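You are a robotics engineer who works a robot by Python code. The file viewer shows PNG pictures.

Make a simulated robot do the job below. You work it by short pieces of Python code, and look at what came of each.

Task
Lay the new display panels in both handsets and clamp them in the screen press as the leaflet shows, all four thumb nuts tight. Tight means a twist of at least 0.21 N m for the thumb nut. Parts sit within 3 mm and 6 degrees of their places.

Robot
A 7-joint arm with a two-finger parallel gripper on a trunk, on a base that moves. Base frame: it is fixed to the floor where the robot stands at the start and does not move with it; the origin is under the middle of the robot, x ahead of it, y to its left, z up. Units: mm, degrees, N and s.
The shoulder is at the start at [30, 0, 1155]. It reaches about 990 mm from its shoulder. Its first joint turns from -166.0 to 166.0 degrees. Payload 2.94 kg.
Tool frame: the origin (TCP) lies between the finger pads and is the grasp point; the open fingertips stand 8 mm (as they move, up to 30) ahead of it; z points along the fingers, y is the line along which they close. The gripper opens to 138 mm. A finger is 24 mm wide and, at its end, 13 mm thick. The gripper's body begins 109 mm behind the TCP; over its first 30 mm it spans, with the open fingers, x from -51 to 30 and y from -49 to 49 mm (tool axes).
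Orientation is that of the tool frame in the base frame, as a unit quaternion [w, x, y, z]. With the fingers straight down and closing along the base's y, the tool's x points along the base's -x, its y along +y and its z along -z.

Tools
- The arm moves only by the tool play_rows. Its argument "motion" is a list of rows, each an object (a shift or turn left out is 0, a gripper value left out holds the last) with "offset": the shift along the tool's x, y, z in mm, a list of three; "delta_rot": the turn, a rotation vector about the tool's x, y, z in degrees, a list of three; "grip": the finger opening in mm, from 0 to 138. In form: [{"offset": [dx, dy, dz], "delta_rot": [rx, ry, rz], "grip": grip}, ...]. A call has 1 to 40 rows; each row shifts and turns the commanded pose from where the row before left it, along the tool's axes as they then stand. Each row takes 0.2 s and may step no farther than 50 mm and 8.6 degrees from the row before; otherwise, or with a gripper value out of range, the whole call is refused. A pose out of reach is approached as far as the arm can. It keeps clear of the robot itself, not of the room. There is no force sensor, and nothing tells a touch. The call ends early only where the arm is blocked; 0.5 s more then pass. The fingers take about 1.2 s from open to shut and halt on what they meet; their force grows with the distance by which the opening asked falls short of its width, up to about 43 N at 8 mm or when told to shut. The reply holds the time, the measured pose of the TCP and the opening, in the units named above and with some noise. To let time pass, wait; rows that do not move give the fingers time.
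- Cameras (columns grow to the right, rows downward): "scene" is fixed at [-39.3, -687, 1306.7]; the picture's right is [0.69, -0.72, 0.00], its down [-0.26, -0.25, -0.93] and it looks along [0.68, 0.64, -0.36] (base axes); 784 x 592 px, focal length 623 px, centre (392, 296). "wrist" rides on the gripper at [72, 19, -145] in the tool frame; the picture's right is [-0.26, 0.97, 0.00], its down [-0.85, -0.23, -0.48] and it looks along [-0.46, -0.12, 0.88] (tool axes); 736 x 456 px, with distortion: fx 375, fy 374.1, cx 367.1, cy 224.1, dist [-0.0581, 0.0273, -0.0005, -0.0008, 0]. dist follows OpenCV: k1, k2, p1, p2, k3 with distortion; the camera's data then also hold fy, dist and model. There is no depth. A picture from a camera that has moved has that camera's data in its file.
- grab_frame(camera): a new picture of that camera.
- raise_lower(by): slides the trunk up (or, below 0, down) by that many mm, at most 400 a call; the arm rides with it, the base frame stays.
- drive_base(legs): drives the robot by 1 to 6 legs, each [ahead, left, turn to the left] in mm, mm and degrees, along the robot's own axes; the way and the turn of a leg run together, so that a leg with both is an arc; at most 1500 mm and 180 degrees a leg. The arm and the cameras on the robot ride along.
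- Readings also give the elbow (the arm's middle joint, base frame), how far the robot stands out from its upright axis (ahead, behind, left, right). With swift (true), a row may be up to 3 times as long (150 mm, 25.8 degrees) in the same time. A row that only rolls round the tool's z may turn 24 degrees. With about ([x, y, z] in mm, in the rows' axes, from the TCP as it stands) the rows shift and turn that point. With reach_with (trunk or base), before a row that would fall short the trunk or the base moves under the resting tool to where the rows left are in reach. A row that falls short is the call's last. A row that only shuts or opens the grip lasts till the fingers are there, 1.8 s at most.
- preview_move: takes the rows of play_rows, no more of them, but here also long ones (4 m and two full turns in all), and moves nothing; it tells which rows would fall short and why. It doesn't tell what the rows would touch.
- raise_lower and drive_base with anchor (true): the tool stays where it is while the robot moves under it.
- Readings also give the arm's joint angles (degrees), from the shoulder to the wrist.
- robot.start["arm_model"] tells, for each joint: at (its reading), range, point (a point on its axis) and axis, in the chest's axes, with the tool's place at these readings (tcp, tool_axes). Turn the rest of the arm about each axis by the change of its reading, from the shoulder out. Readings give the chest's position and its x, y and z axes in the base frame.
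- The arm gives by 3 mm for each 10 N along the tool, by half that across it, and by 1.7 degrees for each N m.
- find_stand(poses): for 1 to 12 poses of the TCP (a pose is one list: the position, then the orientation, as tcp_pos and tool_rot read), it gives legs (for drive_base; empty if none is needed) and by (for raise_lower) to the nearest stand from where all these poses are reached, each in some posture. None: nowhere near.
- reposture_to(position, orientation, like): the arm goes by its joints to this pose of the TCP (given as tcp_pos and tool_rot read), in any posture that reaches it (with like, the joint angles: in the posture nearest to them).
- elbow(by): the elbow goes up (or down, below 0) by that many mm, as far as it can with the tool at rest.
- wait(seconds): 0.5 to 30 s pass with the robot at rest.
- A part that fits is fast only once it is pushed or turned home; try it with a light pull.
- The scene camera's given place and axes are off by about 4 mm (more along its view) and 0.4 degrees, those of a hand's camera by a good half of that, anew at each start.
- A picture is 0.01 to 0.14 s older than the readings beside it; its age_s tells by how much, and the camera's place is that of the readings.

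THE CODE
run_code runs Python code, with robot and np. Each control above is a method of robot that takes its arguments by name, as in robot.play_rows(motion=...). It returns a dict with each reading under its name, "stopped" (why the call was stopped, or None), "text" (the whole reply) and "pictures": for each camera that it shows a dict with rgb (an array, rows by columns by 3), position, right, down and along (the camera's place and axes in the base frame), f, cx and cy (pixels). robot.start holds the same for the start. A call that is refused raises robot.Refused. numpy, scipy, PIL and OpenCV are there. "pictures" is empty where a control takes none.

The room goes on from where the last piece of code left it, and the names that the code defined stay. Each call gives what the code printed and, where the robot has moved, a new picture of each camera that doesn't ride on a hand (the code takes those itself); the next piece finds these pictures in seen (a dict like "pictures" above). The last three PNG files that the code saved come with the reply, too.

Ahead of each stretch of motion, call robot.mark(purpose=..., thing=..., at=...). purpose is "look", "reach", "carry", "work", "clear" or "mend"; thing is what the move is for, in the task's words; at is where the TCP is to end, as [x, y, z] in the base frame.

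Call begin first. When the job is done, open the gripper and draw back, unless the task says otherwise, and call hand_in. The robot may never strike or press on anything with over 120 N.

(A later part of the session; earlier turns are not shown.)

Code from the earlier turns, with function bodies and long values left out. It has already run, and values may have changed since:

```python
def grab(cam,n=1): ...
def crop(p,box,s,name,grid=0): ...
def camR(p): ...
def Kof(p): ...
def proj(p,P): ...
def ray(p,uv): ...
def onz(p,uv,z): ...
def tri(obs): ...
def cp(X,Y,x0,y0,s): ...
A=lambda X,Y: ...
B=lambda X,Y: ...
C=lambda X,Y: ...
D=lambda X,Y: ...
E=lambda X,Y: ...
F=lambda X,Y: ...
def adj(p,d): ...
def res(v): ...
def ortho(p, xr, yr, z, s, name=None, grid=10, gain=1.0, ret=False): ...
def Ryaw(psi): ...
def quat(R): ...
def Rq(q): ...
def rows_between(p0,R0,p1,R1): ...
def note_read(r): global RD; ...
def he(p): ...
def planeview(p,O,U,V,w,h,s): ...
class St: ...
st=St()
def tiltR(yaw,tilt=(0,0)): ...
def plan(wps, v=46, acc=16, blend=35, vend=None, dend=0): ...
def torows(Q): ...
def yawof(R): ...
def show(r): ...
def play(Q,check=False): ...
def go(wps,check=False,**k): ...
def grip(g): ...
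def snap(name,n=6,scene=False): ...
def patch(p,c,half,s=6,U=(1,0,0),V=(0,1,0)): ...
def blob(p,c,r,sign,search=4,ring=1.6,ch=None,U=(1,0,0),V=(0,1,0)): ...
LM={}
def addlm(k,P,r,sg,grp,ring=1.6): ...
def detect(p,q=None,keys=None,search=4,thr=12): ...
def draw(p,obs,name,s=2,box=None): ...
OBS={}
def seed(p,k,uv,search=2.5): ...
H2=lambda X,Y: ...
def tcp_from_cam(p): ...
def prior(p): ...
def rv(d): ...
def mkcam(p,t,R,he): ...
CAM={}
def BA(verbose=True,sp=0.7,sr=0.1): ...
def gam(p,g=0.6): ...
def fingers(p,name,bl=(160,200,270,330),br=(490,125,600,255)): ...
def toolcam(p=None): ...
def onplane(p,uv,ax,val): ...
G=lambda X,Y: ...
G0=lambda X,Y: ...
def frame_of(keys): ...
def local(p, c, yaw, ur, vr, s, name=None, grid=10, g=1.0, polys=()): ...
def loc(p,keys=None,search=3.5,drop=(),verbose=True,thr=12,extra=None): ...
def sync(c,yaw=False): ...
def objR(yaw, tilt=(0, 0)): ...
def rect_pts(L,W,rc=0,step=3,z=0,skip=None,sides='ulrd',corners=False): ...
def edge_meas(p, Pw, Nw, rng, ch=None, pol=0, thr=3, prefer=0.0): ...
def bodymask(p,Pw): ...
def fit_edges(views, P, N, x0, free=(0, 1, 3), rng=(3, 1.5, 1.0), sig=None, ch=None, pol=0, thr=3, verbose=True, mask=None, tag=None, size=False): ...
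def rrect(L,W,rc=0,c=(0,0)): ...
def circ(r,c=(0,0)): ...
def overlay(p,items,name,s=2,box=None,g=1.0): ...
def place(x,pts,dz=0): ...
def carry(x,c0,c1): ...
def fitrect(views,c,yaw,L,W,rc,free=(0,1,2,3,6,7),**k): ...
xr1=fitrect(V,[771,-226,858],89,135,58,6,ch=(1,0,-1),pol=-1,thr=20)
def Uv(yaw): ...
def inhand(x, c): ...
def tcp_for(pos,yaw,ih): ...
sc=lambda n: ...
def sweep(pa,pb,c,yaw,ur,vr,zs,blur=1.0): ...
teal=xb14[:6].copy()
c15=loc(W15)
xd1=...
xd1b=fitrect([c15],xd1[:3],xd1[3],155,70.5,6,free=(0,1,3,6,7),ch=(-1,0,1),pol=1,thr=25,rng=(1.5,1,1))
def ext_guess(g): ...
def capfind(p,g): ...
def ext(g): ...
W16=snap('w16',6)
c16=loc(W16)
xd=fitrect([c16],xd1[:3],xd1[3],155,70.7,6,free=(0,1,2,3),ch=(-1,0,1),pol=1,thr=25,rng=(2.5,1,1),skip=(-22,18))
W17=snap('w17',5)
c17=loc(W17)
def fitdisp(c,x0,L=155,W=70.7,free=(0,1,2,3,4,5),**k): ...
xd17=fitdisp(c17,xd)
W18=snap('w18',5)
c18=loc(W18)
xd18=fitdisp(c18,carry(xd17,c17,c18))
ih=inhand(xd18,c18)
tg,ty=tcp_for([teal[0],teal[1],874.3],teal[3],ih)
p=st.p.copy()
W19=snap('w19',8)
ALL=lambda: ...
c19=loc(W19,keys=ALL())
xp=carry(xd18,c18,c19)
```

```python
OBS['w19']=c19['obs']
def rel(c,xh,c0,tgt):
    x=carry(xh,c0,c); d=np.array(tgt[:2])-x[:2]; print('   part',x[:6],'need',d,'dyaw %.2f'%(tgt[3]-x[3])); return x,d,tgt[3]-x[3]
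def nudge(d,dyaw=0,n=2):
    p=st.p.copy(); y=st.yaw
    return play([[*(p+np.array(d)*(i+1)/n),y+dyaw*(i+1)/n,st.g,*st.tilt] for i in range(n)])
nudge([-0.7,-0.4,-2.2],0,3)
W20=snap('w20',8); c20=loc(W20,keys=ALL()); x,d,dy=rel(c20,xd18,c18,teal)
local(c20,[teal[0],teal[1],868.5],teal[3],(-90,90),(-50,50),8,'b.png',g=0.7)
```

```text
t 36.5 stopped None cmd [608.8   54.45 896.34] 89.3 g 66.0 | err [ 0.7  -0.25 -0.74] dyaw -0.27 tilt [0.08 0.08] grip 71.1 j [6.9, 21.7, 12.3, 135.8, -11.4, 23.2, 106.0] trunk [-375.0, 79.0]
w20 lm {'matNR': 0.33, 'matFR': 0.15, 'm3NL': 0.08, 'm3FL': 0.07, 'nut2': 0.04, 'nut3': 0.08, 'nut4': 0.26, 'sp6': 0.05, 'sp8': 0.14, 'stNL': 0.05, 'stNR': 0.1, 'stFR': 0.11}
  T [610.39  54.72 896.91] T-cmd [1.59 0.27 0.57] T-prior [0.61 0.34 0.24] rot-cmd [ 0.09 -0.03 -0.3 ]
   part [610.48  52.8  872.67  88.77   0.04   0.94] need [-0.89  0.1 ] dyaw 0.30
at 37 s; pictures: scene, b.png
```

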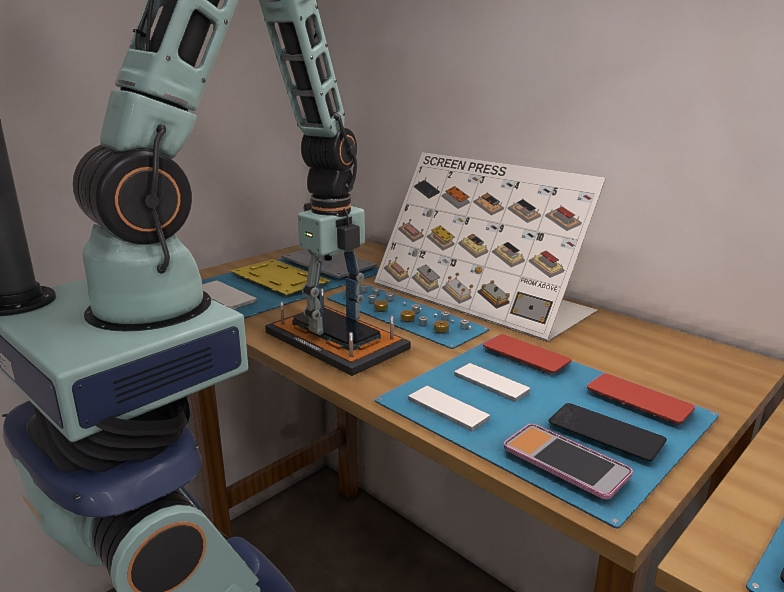

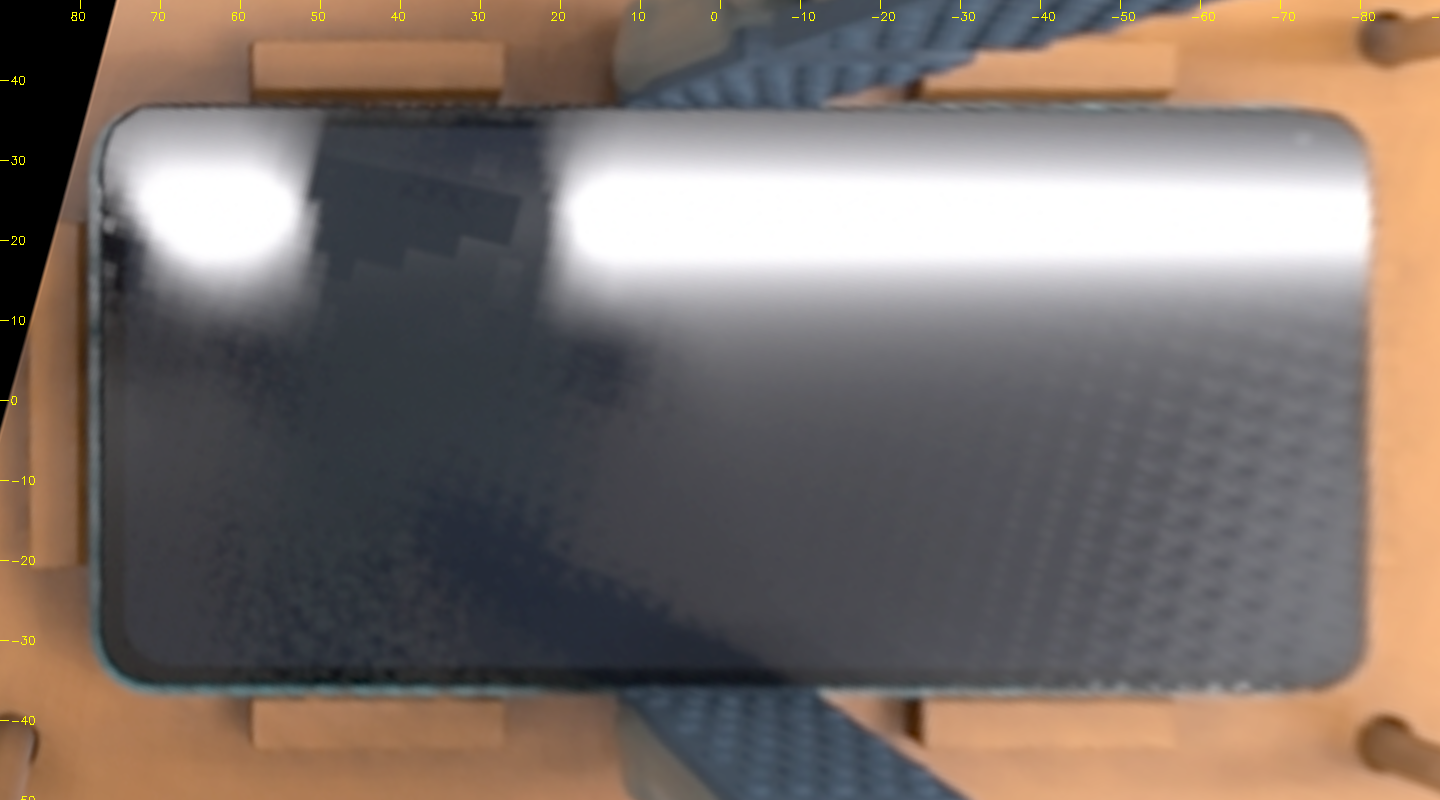

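```python
nudge([-0.8,0.1,-1.0],0.2,2)
W21=snap('w21',8); c21=loc(W21,keys=ALL()); x,d,dy=rel(c21,xd18,c18,teal)
local(c21,[teal[0],teal[1],868.5],teal[3],(-90,90),(-50,50),8,'b.png',g=0.7)
```

```text
t 37.2 stopped None cmd [608.    54.55 895.34] 89.5 g 66.0 | err [ 0.7   0.15 -0.44] dyaw -0.06 tilt [0.08 0.08] grip 71.1 j [6.9, 21.8, 12.3, 136.0, -11.6, 22.9, 105.6] trunk [-375.0, 79.0]
w21 lm {'matNR': 0.48, 'matFR': 0.09, 'm3NL': 0.1, 'm3FL': 0.3, 'nut2': 0.05, 'nut3': 0.11, 'nut4': 0.25, 'sp6': 0.04, 'sp8': 0.07, 'stNL': 0.08, 'stNR': 0.09, 'stFR': 0.18}
  T [609.31  54.46 895.59] T-cmd [ 1.3  -0.09  0.25] T-prior [ 0.54 -0.38  0.51] rot-cmd [ 0.1  -0.01  0.01]
   part [609.4   52.54 871.35  89.28   0.05   0.96] need [0.18 0.35] dyaw -0.21
at 37 s; pictures: scene, b.png
```

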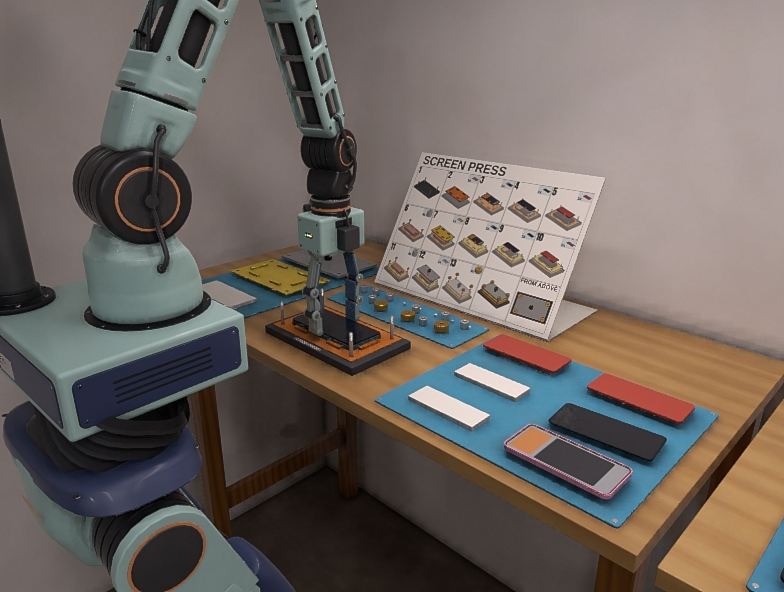

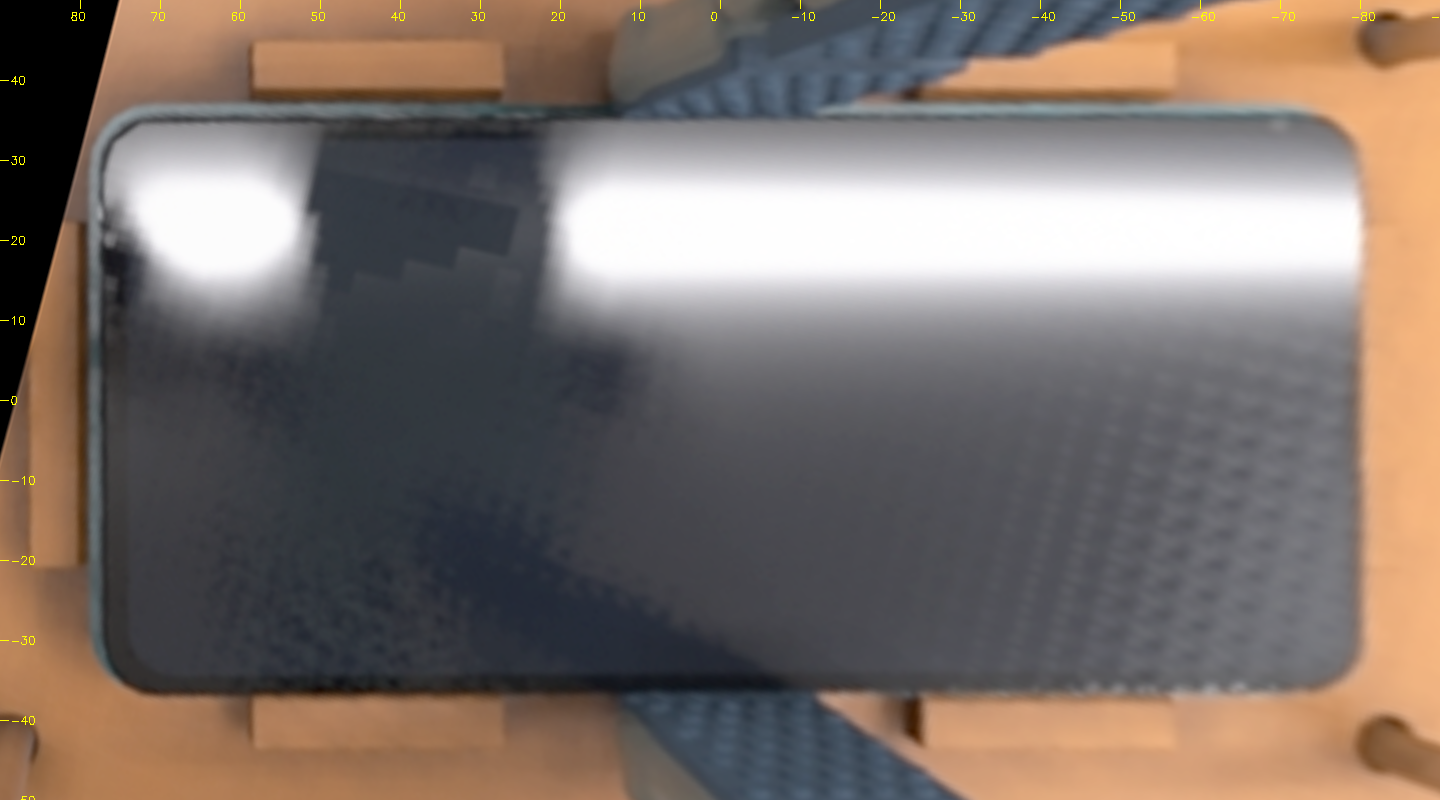

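```python
nudge([0.2,0.3,-0.7],-0.3,2)
W22=snap('w22',8); c22=loc(W22,keys=ALL()); x,d,dy=rel(c22,xd18,c18,teal)
local(c22,[teal[0],teal[1],868.5],teal[3],(-90,90),(-50,50),8,'b.png',g=0.7)
```

```text
t 37.7 stopped None cmd [608.2   54.85 894.64] 89.2 g 66.0 | err [-0.5   0.05 -1.24] dyaw -0.17 tilt [0.08 0.08] grip 71.1 j [6.5, 22.0, 12.1, 136.1, -11.6, 22.7, 106.3] trunk [-375.0, 79.0]
w22 lm {'matNR': 0.14, 'm3NL': 0.03, 'm3FL': 0.17, 'nut2': 0.06, 'nut3': 0.06, 'nut4': 0.22, 'sp6': 0.06, 'sp8': 0.13, 'stNL': 0.08, 'stNR': 0.07, 'stFR': 0.15}
  T [608.5   55.42 894.39] T-cmd [ 0.3   0.57 -0.25] T-prior [0.33 0.06 0.6 ] rot-cmd [ 0.07 -0.03  0.05]
   part [608.59  53.49 870.15  89.01   0.02   0.93] need [ 0.99 -0.6 ] dyaw 0.05
at 38 s; pictures: scene, b.png
```

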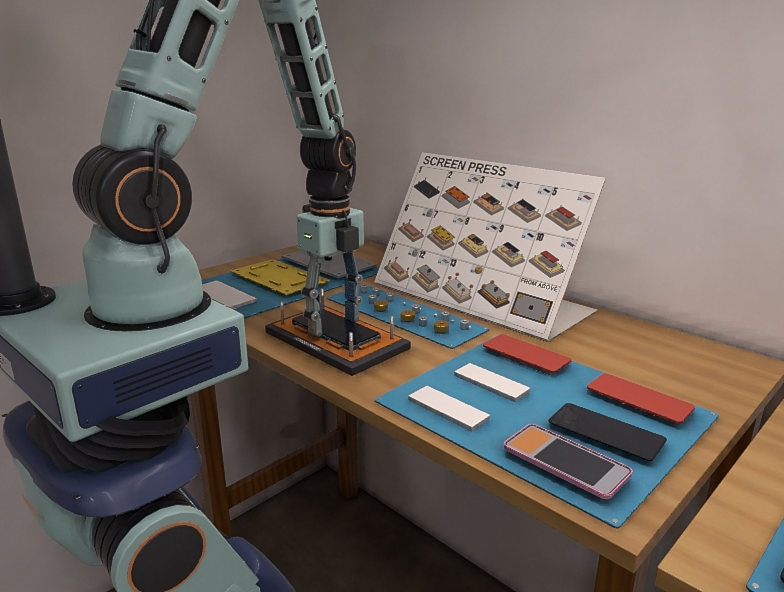

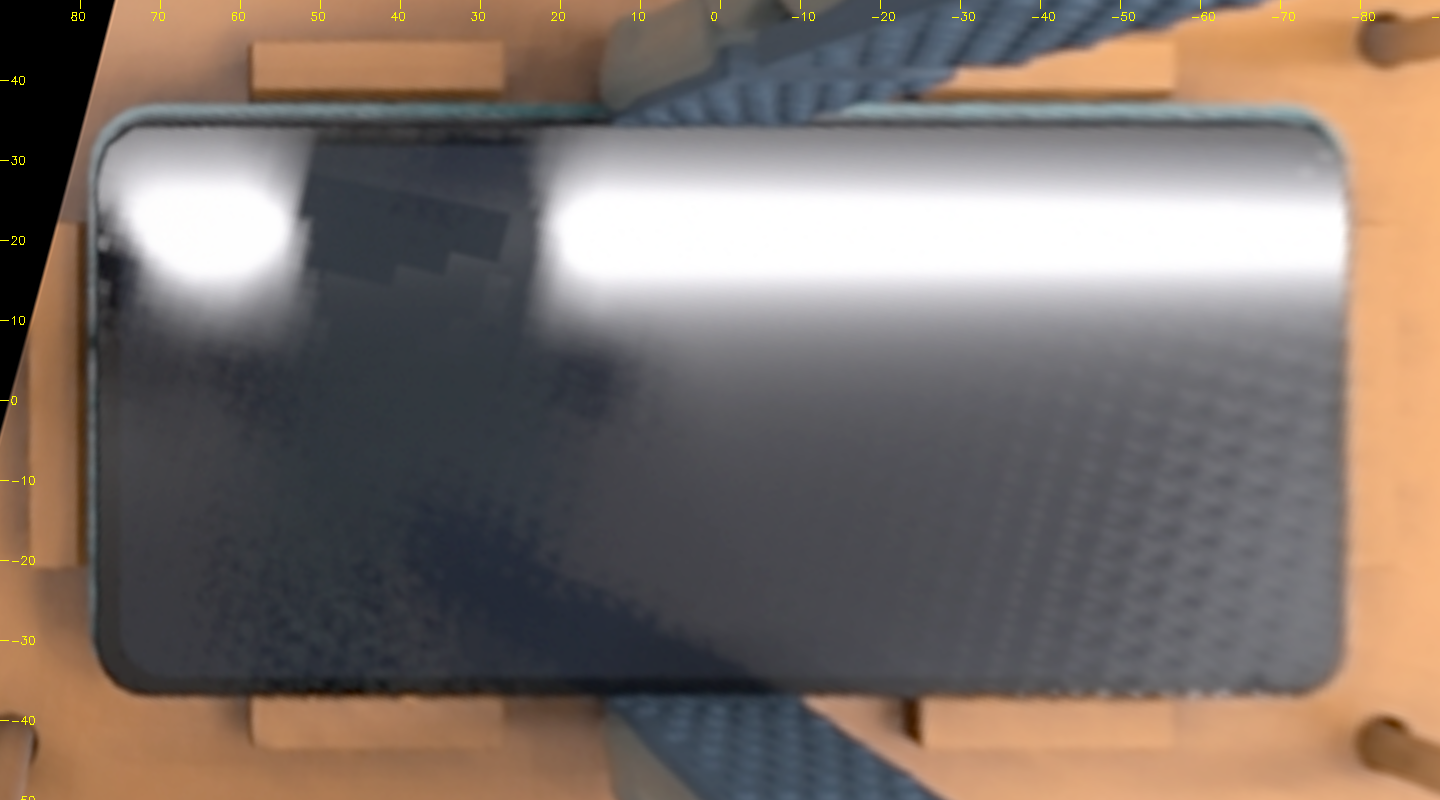

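```python
nudge([0.8,-0.5,0],0,2)
W23=snap('w23',8); c23=loc(W23,keys=ALL()); x,d,dy=rel(c23,xd18,c18,teal)
local(c23,[teal[0],teal[1],868.5],teal[3],(-90,90),(-50,50),8,'b.png',g=0.7)
```

```text
t 38.9 stopped None cmd [609.    54.35 894.64] 89.2 g 66.0 | err [-0.6  -1.05  0.06] dyaw -0.17 tilt [0.08 0.08] grip 71.1 j [6.6, 22.0, 12.1, 136.0, -11.5, 22.7, 106.1] trunk [-375.0, 79.0]
w23 lm {'matNR': 0.12, 'm3NL': 0.02, 'm3FL': 0.04, 'nut2': 0.03, 'nut3': 0.09, 'nut4': 0.3, 'sp6': 0.06, 'sp8': 0.05, 'stNL': 0.05, 'stNR': 0.05, 'stFR': 0.15}
  T [609.26  54.71 894.45] T-cmd [ 0.26  0.35 -0.19] T-prior [0.53 0.84 0.11] rot-cmd [ 0.11 -0.02 -0.18]
   part [609.35  52.79 870.21  88.79   0.06   0.94] need [0.24 0.1 ] dyaw 0.28
at 39 s; pictures: scene, b.png
```

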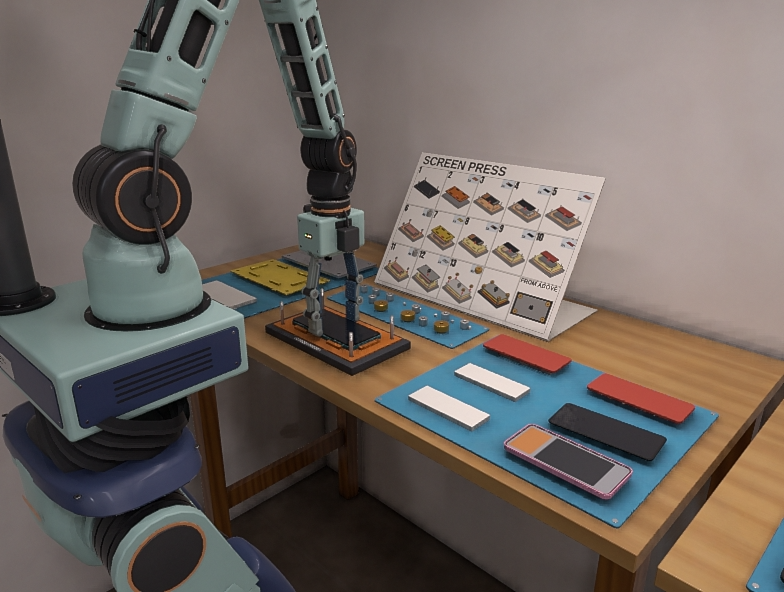

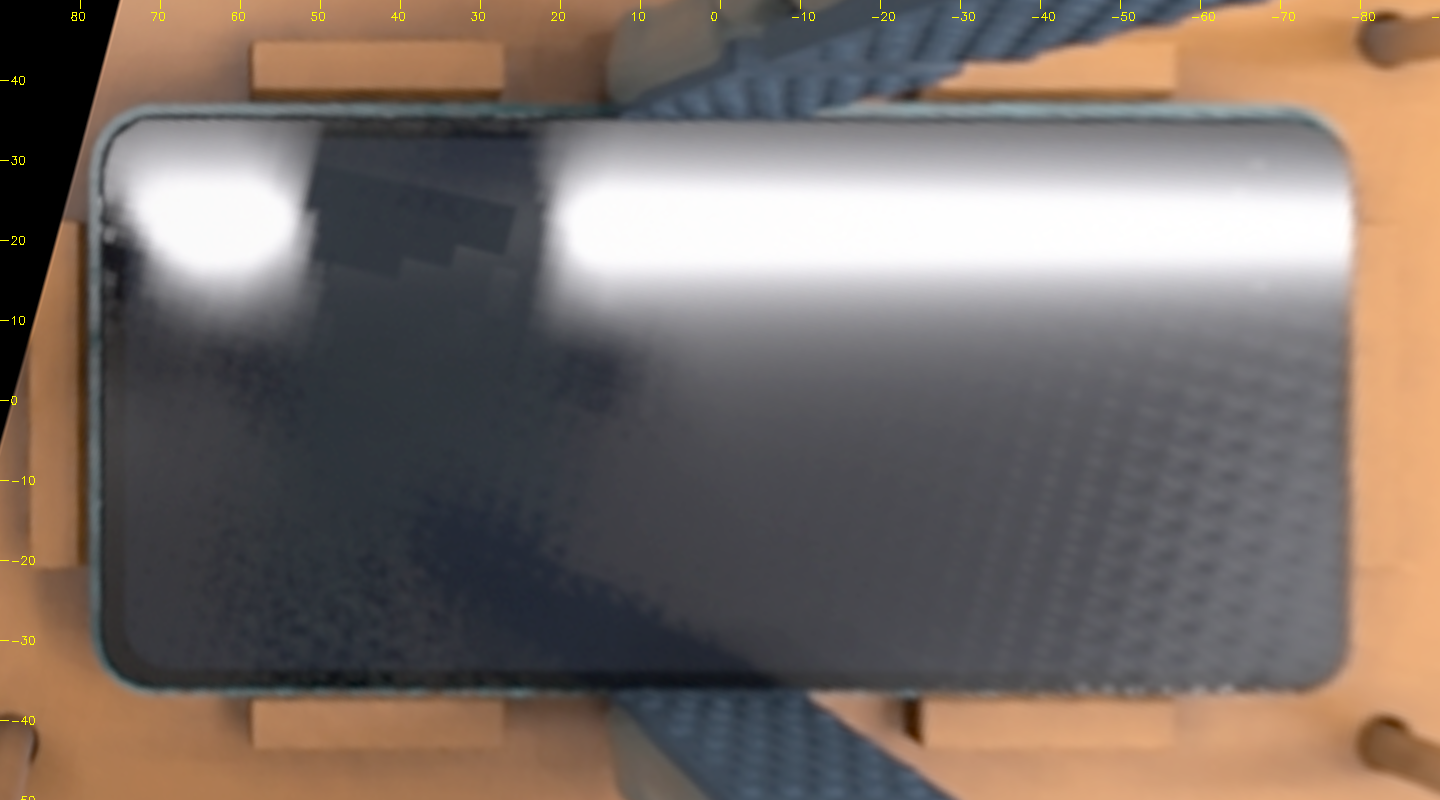

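```python
nudge([0.15,0.05,-0.4],0.15,1)
W24=snap('w24',8); c24=loc(W24,keys=ALL()); x,d,dy=rel(c24,xd18,c18,teal)
local(c24,[teal[0],teal[1],868.5],teal[3],(-90,90),(-50,50),8,'b.png',g=0.7)
```

```text
t 39.2 stopped None cmd [609.15  54.4  894.24] 89.35 g 66.0 | err [-0.85 -1.2   0.46] dyaw -0.32 tilt [0.08 0.08] grip 71.1 j [6.6, 22.0, 12.1, 136.0, -11.5, 22.7, 106.1] trunk [-375.0, 79.0]
w24 lm {'matNR': 0.18, 'm3NL': 0.05, 'm3FL': 0.08, 'nut2': 0.06, 'nut3': 0.08, 'nut4': 0.22, 'sp6': 0.08, 'sp8': 0.19, 'stNL': 0.05, 'stNR': 0.01, 'stFR': 0.12}
  T [609.18  54.59 894.42] T-cmd [0.02 0.19 0.18] T-prior [0.43 0.76 0.2 ] rot-cmd [ 0.08 -0.02 -0.35]
   part [609.26  52.66 870.18  88.77   0.03   0.95] need [0.33 0.23] dyaw 0.30
at 39 s; pictures: scene, b.png
```

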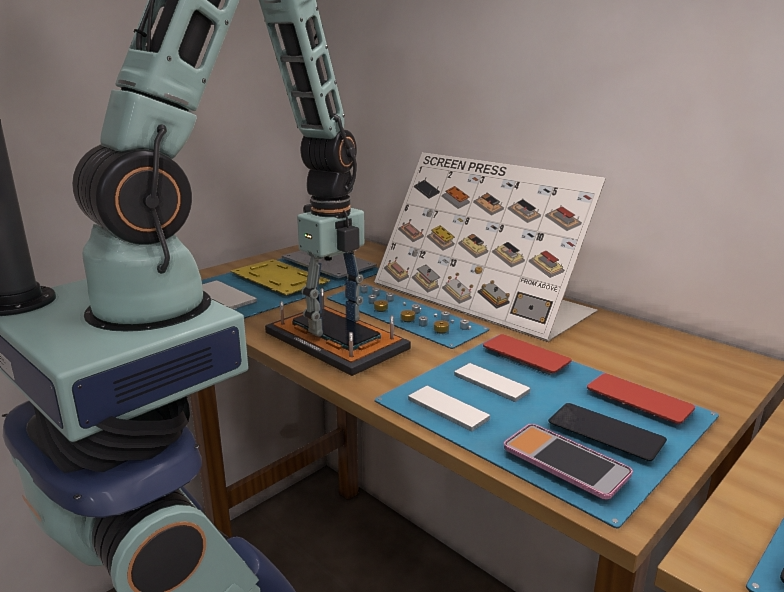

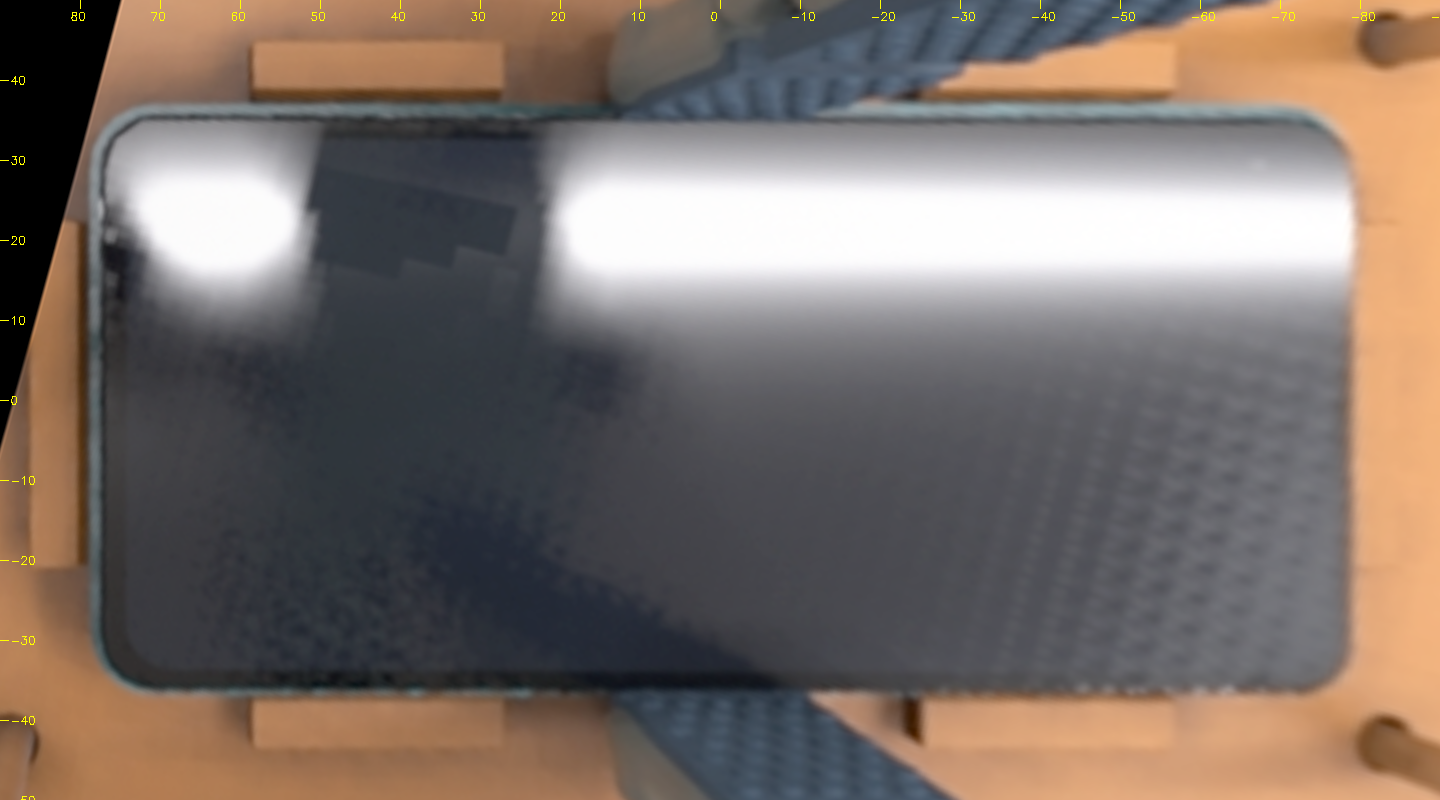

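```python
def wait(s=1.0):
    r=note_read(robot.wait(seconds=s)); show(r); return r
wait(1.0)
W25=snap('w25',8); c25=loc(W25,keys=ALL()); x,d,dy=rel(c25,xd18,c18,teal)
local(c25,[teal[0],teal[1],868.5],teal[3],(-90,90),(-50,50),8,'b.png',g=0.7)
```

```text
t 40.2 stopped None cmd [609.15  54.4  894.24] 89.35 g 66.0 | err [-0.75 -1.2   0.46] dyaw -0.32 tilt [0.08 0.08] grip 71.1 j [6.6, 22.0, 12.1, 136.0, -11.5, 22.7, 106.1] trunk [-375.0, 79.0]
w25 lm {'matNR': 0.14, 'm3NL': 0.03, 'm3FL': 0.07, 'nut2': 0.05, 'nut3': 0.08, 'nut4': 0.22, 'sp6': 0.03, 'sp8': 0.16, 'stNL': 0.03, 'stNR': 0.04, 'stFR': 0.18}
  T [609.26  54.61 894.4 ] T-cmd [0.11 0.2  0.16] T-prior [0.45 0.78 0.22] rot-cmd [ 0.08 -0.03 -0.35]
   part [609.35  52.68 870.16  88.76   0.03   0.94] need [0.24 0.21] dyaw 0.30
at 40 s; pictures: scene, b.png
```

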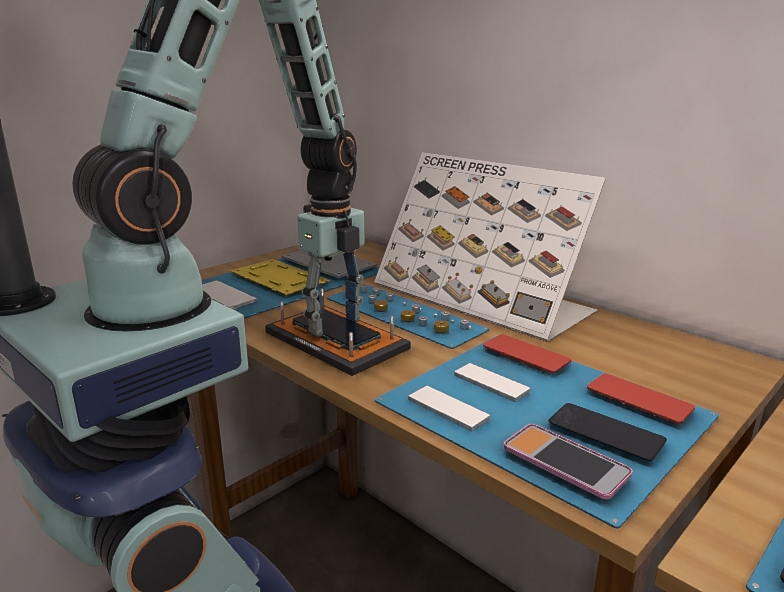

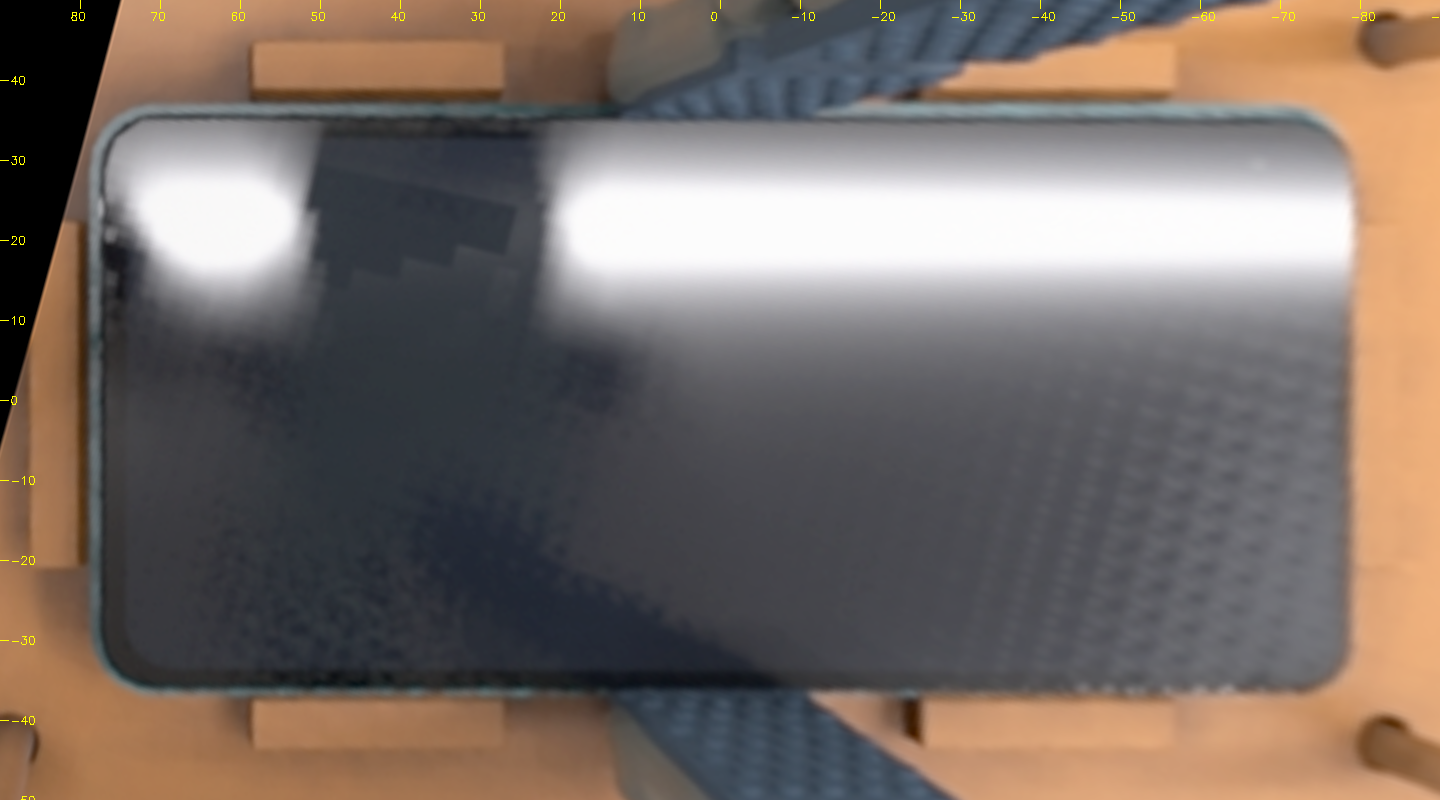

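```python
nudge([0.15,0.1,-0.2],0.15,2)
W26=snap('w26',8); c26=loc(W26,keys=ALL()); x,d,dy=rel(c26,xd18,c18,teal)
local(c26,[teal[0],teal[1],868.5],teal[3],(-90,90),(-50,50),8,'b.png',g=0.7)
```

```text
t 40.7 stopped None cmd [609.3   54.5  894.04] 89.5 g 66.0 | err [-0.9  -1.4   0.56] dyaw -0.15 tilt [0.08 0.08] grip 71.1 j [6.6, 22.1, 12.1, 136.0, -11.6, 22.7, 106.0] trunk [-375.0, 79.0]
w26 lm {'matNR': 0.11, 'matFR': 0.11, 'm3NL': 0.17, 'm3FL': 0.16, 'nut2': 0.04, 'nut3': 0.1, 'nut4': 0.24, 'sp6': 0.08, 'sp8': 0.08, 'stNL': 0.01, 'stNR': 0.03, 'stFR': 0.17}
  T [609.25  54.52 894.36] T-cmd [-0.06  0.01  0.32] T-prior [-0.08  0.41 -0.14] rot-cmd [ 0.07 -0.05 -0.31]
   part [609.35  52.58 870.12  88.96   0.02   0.92] need [0.24 0.31] dyaw 0.11
at 41 s; pictures: scene, b.png
```

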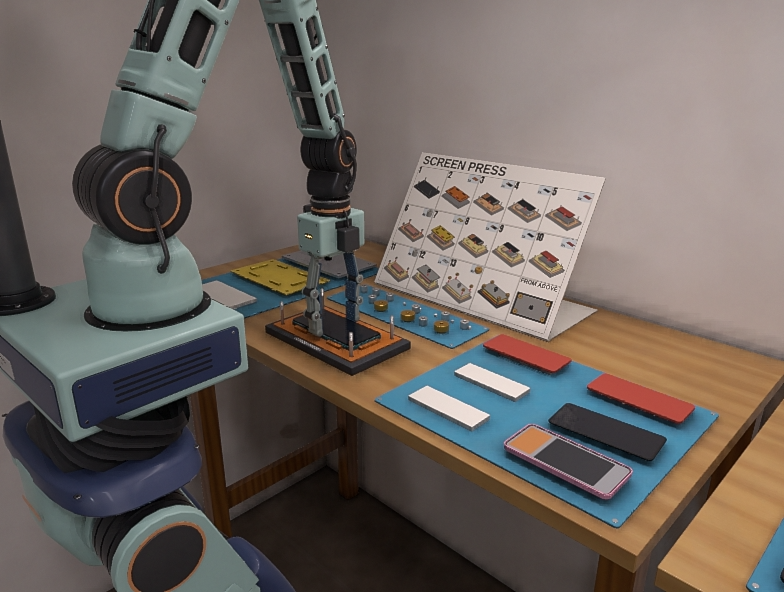

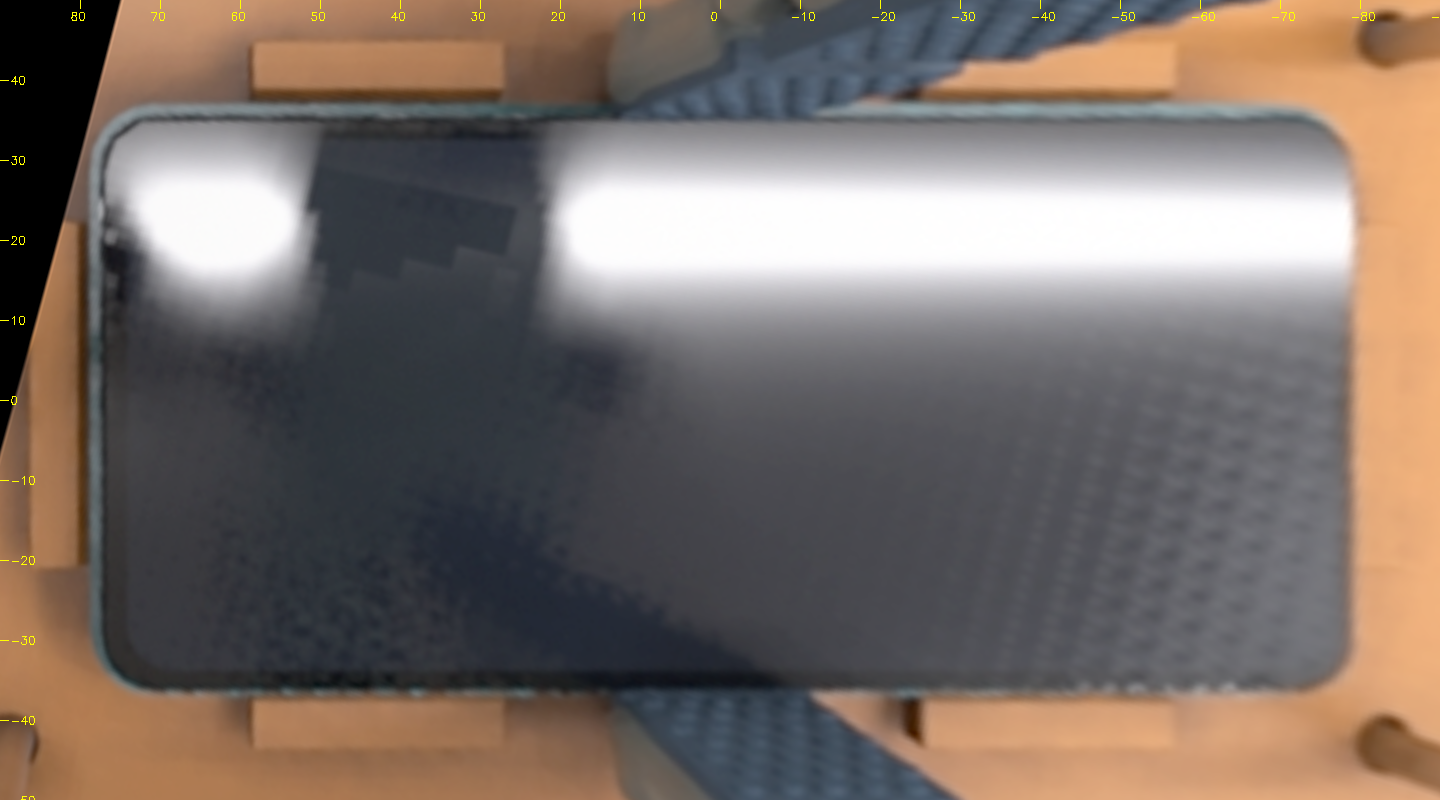

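```python
robot.mark(purpose='clear',thing='large display panel',at=list(st.p))
p=st.p
play([[*p,st.yaw,g,0,0] for g in (70,74,77,80)])
W27=snap('w27',8,True); c27=loc(W27,keys=ALL())
local(c27,[teal[0],teal[1],868.7],teal[3],(-90,90),(-50,50),8,'b.png',g=0.7)
overlay(c27,[],'a.png'); overlay(sc('w27'),[],'c.png',12,(280,295,400,365),g=0.6)
```

```text
t 41.9 stopped None cmd [609.3   54.5  894.04] 89.5 g 80.0 | err [-1.   -1.3   0.46] dyaw -0.06 tilt [ 0.16 -0.  ] grip 79.3 j [6.5, 22.0, 12.0, 136.1, -11.7, 22.6, 105.9] trunk [-375.0, 79.0]
w27 lm {'matFR': 0.23, 'm3NL': 0.09, 'm3FL': 0.18, 'nut2': 0.04, 'nut3': 0.08, 'nut4': 0.23, 'sp6': 0.02, 'sp8': 0.1, 'stNL': 0.0, 'stNR': 0.06, 'stFR': 0.11}
  T [609.12  54.57 894.25] T-cmd [-0.18  0.07  0.21] T-prior [-0.14  0.4  -0.17] rot-cmd [ 0.05 -0.07 -0.11]
at 42 s; pictures: scene, b.png, a.png, c.png
```

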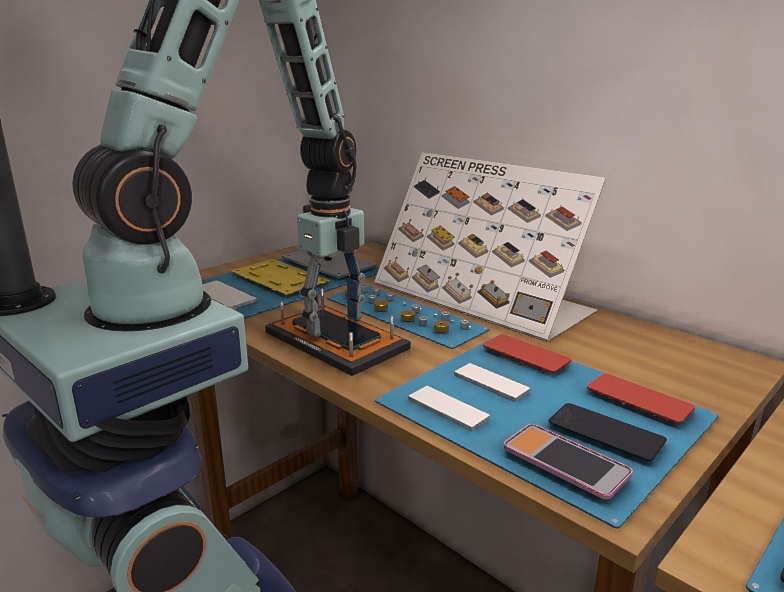

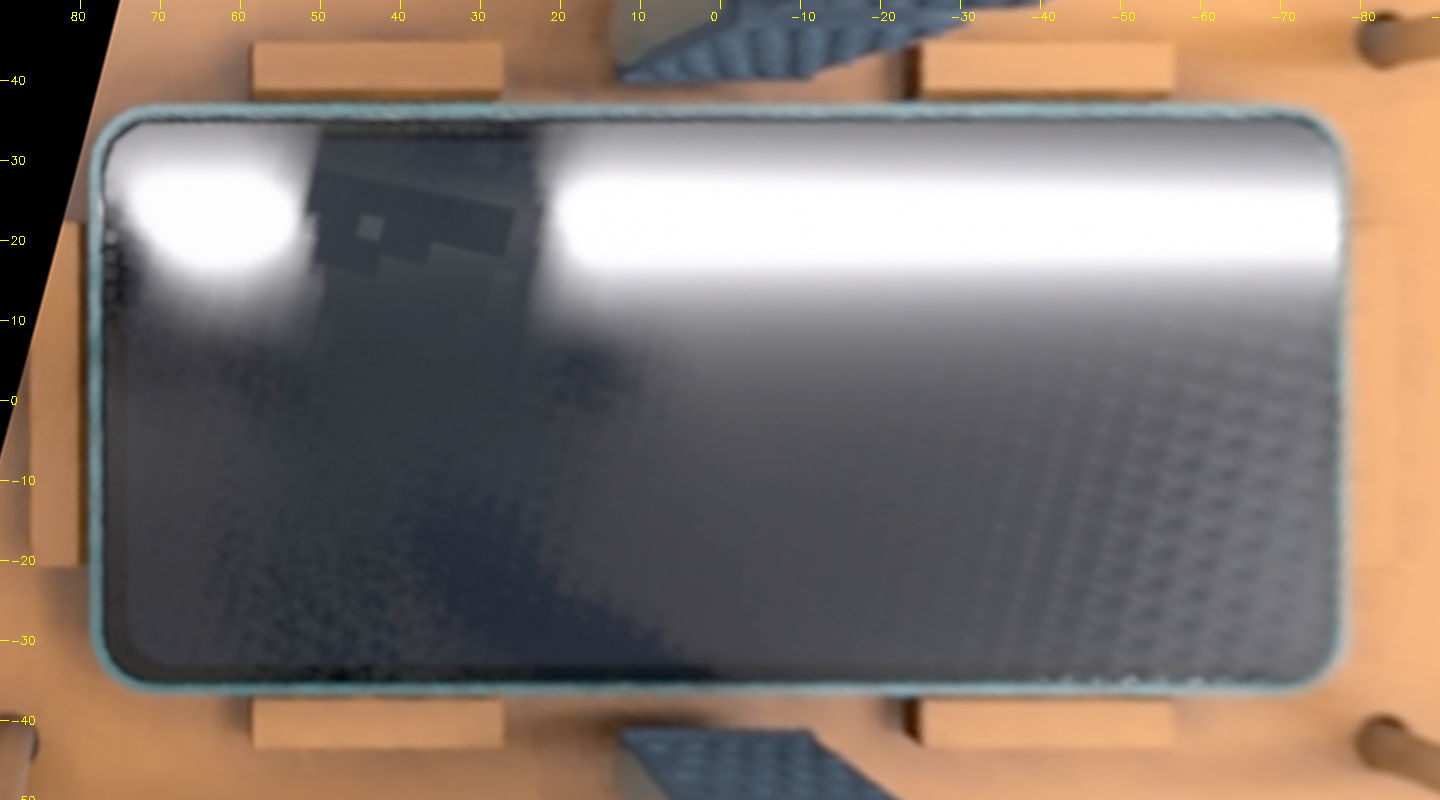

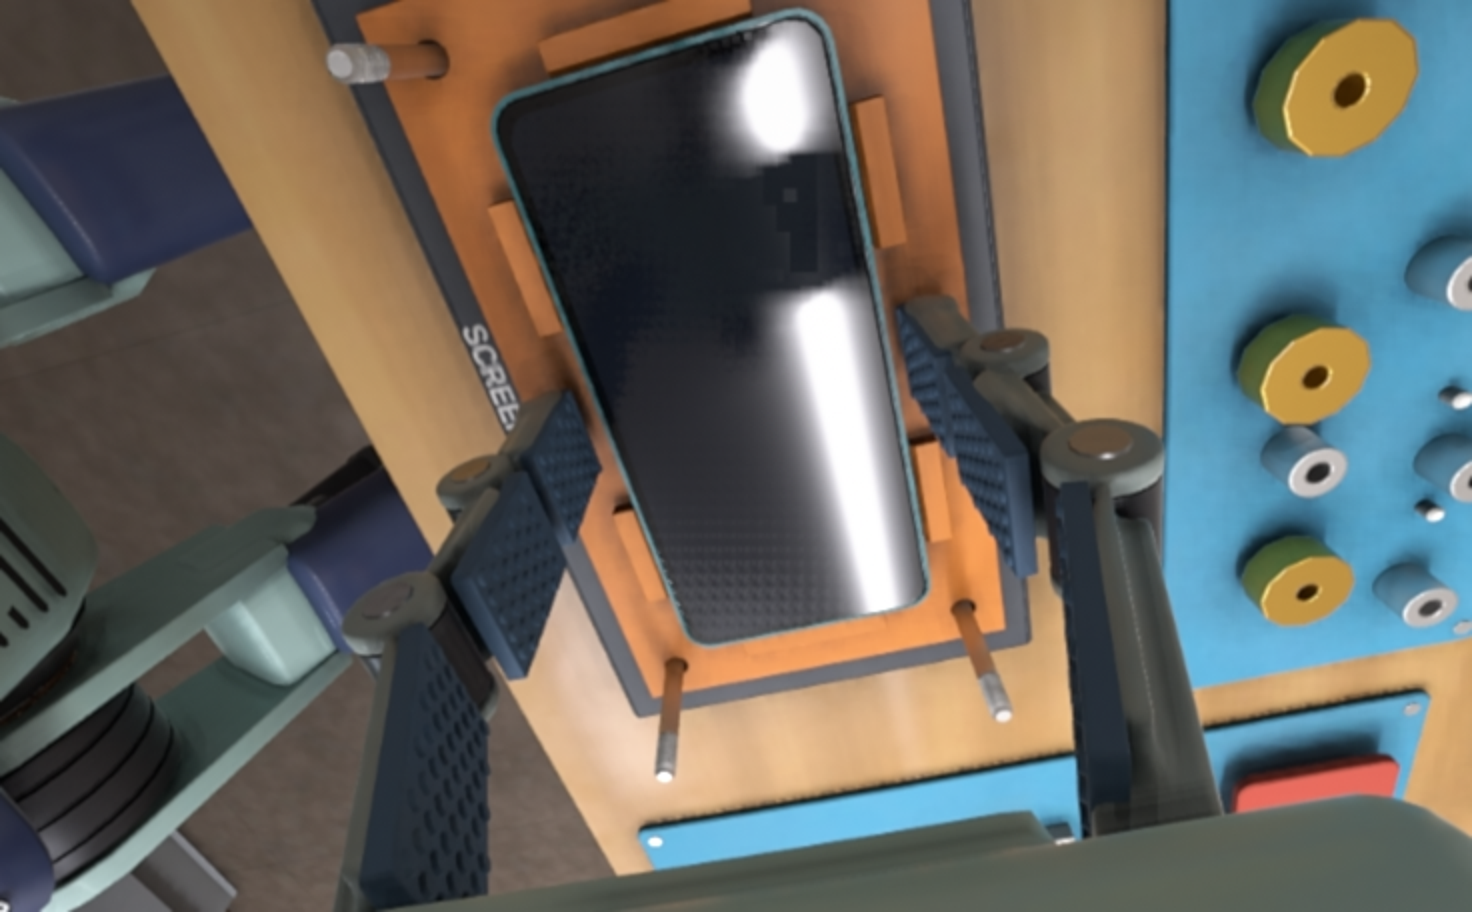

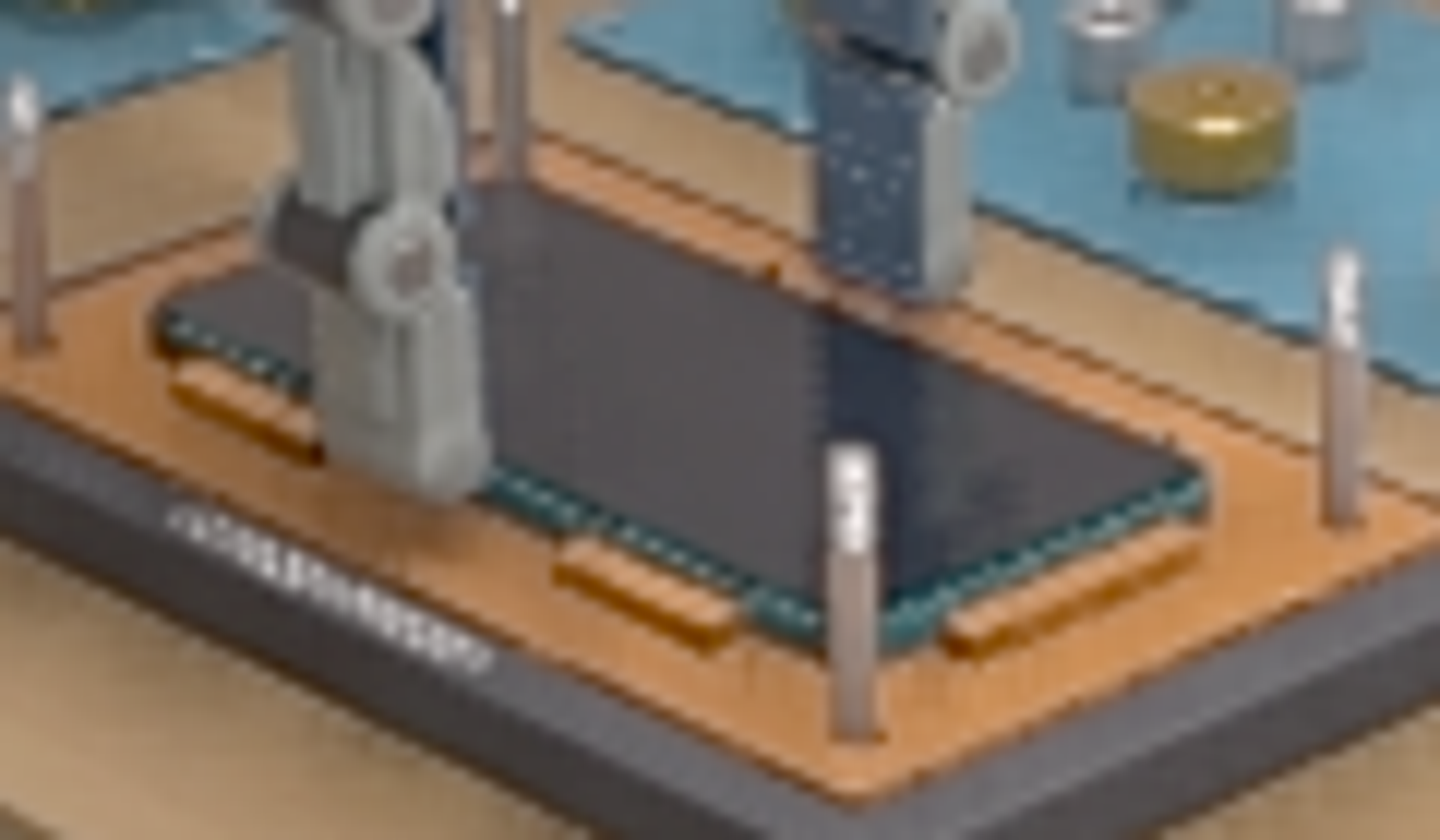

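```python
sync(c27,True); p=st.p.copy()
tg=[xr1[0],xr1[1],915]
robot.mark(purpose='reach',thing='red pad',at=tg)
go([dict(p=[p[0],p[1],948],b=40),dict(p=[tg[0]-15,tg[1]+30,948],b=50),dict(p=tg,yaw=xr1[3],g=70)],check=True)
W28=snap('w28',6); c28=loc(W28)
def fitpad(c,x0,L=137,W=60,free=(0,1,2,3),**k):
    kk=dict(ch=(1,-0.5,-0.5),pol=-1,thr=20,rng=(3,1.5,1)); kk.update(k)
    return fitrect(c if isinstance(c,list) else [c],x0[:3],x0[3],L,W,6,free=free,**kk)
xr=fitpad([c28,c15,CAM['w9'],CAM['w1']],xr1,free=(0,1,2,3,6,7))
xr28=fitpad(c28,xr,xr[6],xr[7])
overlay(c28,[(place(xr28,rrect(xr[6],xr[7],6)),(255,255,0))],'a.png')
```

```text
t 45.0 stopped None cmd [ 773.04 -226.34  915.  ] 89.18 g 70.0 | err [-1.44 -0.26 -0.5 ] dyaw -0.15 tilt [ 0.08 -0.08] grip 69.7 j [34.2, 43.4, 10.0, 89.0, -9.3, 48.3, 70.2] trunk [-375.0, 79.0]
  T [ 772.5  -226.24  914.33] T-cmd [-0.53  0.09 -0.67] T-prior [0. 0. 0.] rot-cmd [-0.03 -0.04 -0.18]
fit [ 772.83 -226.39  857.62   89.05    0.      0.     -1.08   -1.46] inl 331/391 med|r| 0.25 d:83/86 l:99/131 r:114/139 u:35/35
   L,W 135.92 58.54
fit [ 772.84 -226.46  857.55   88.99    0.      0.      0.      0.  ] inl 124/126 med|r| 0.24 d:21/22 l:41/41 r:40/41 u:22/22
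   L,W 135.92 58.54
at 45 s; pictures: scene, a.png
```

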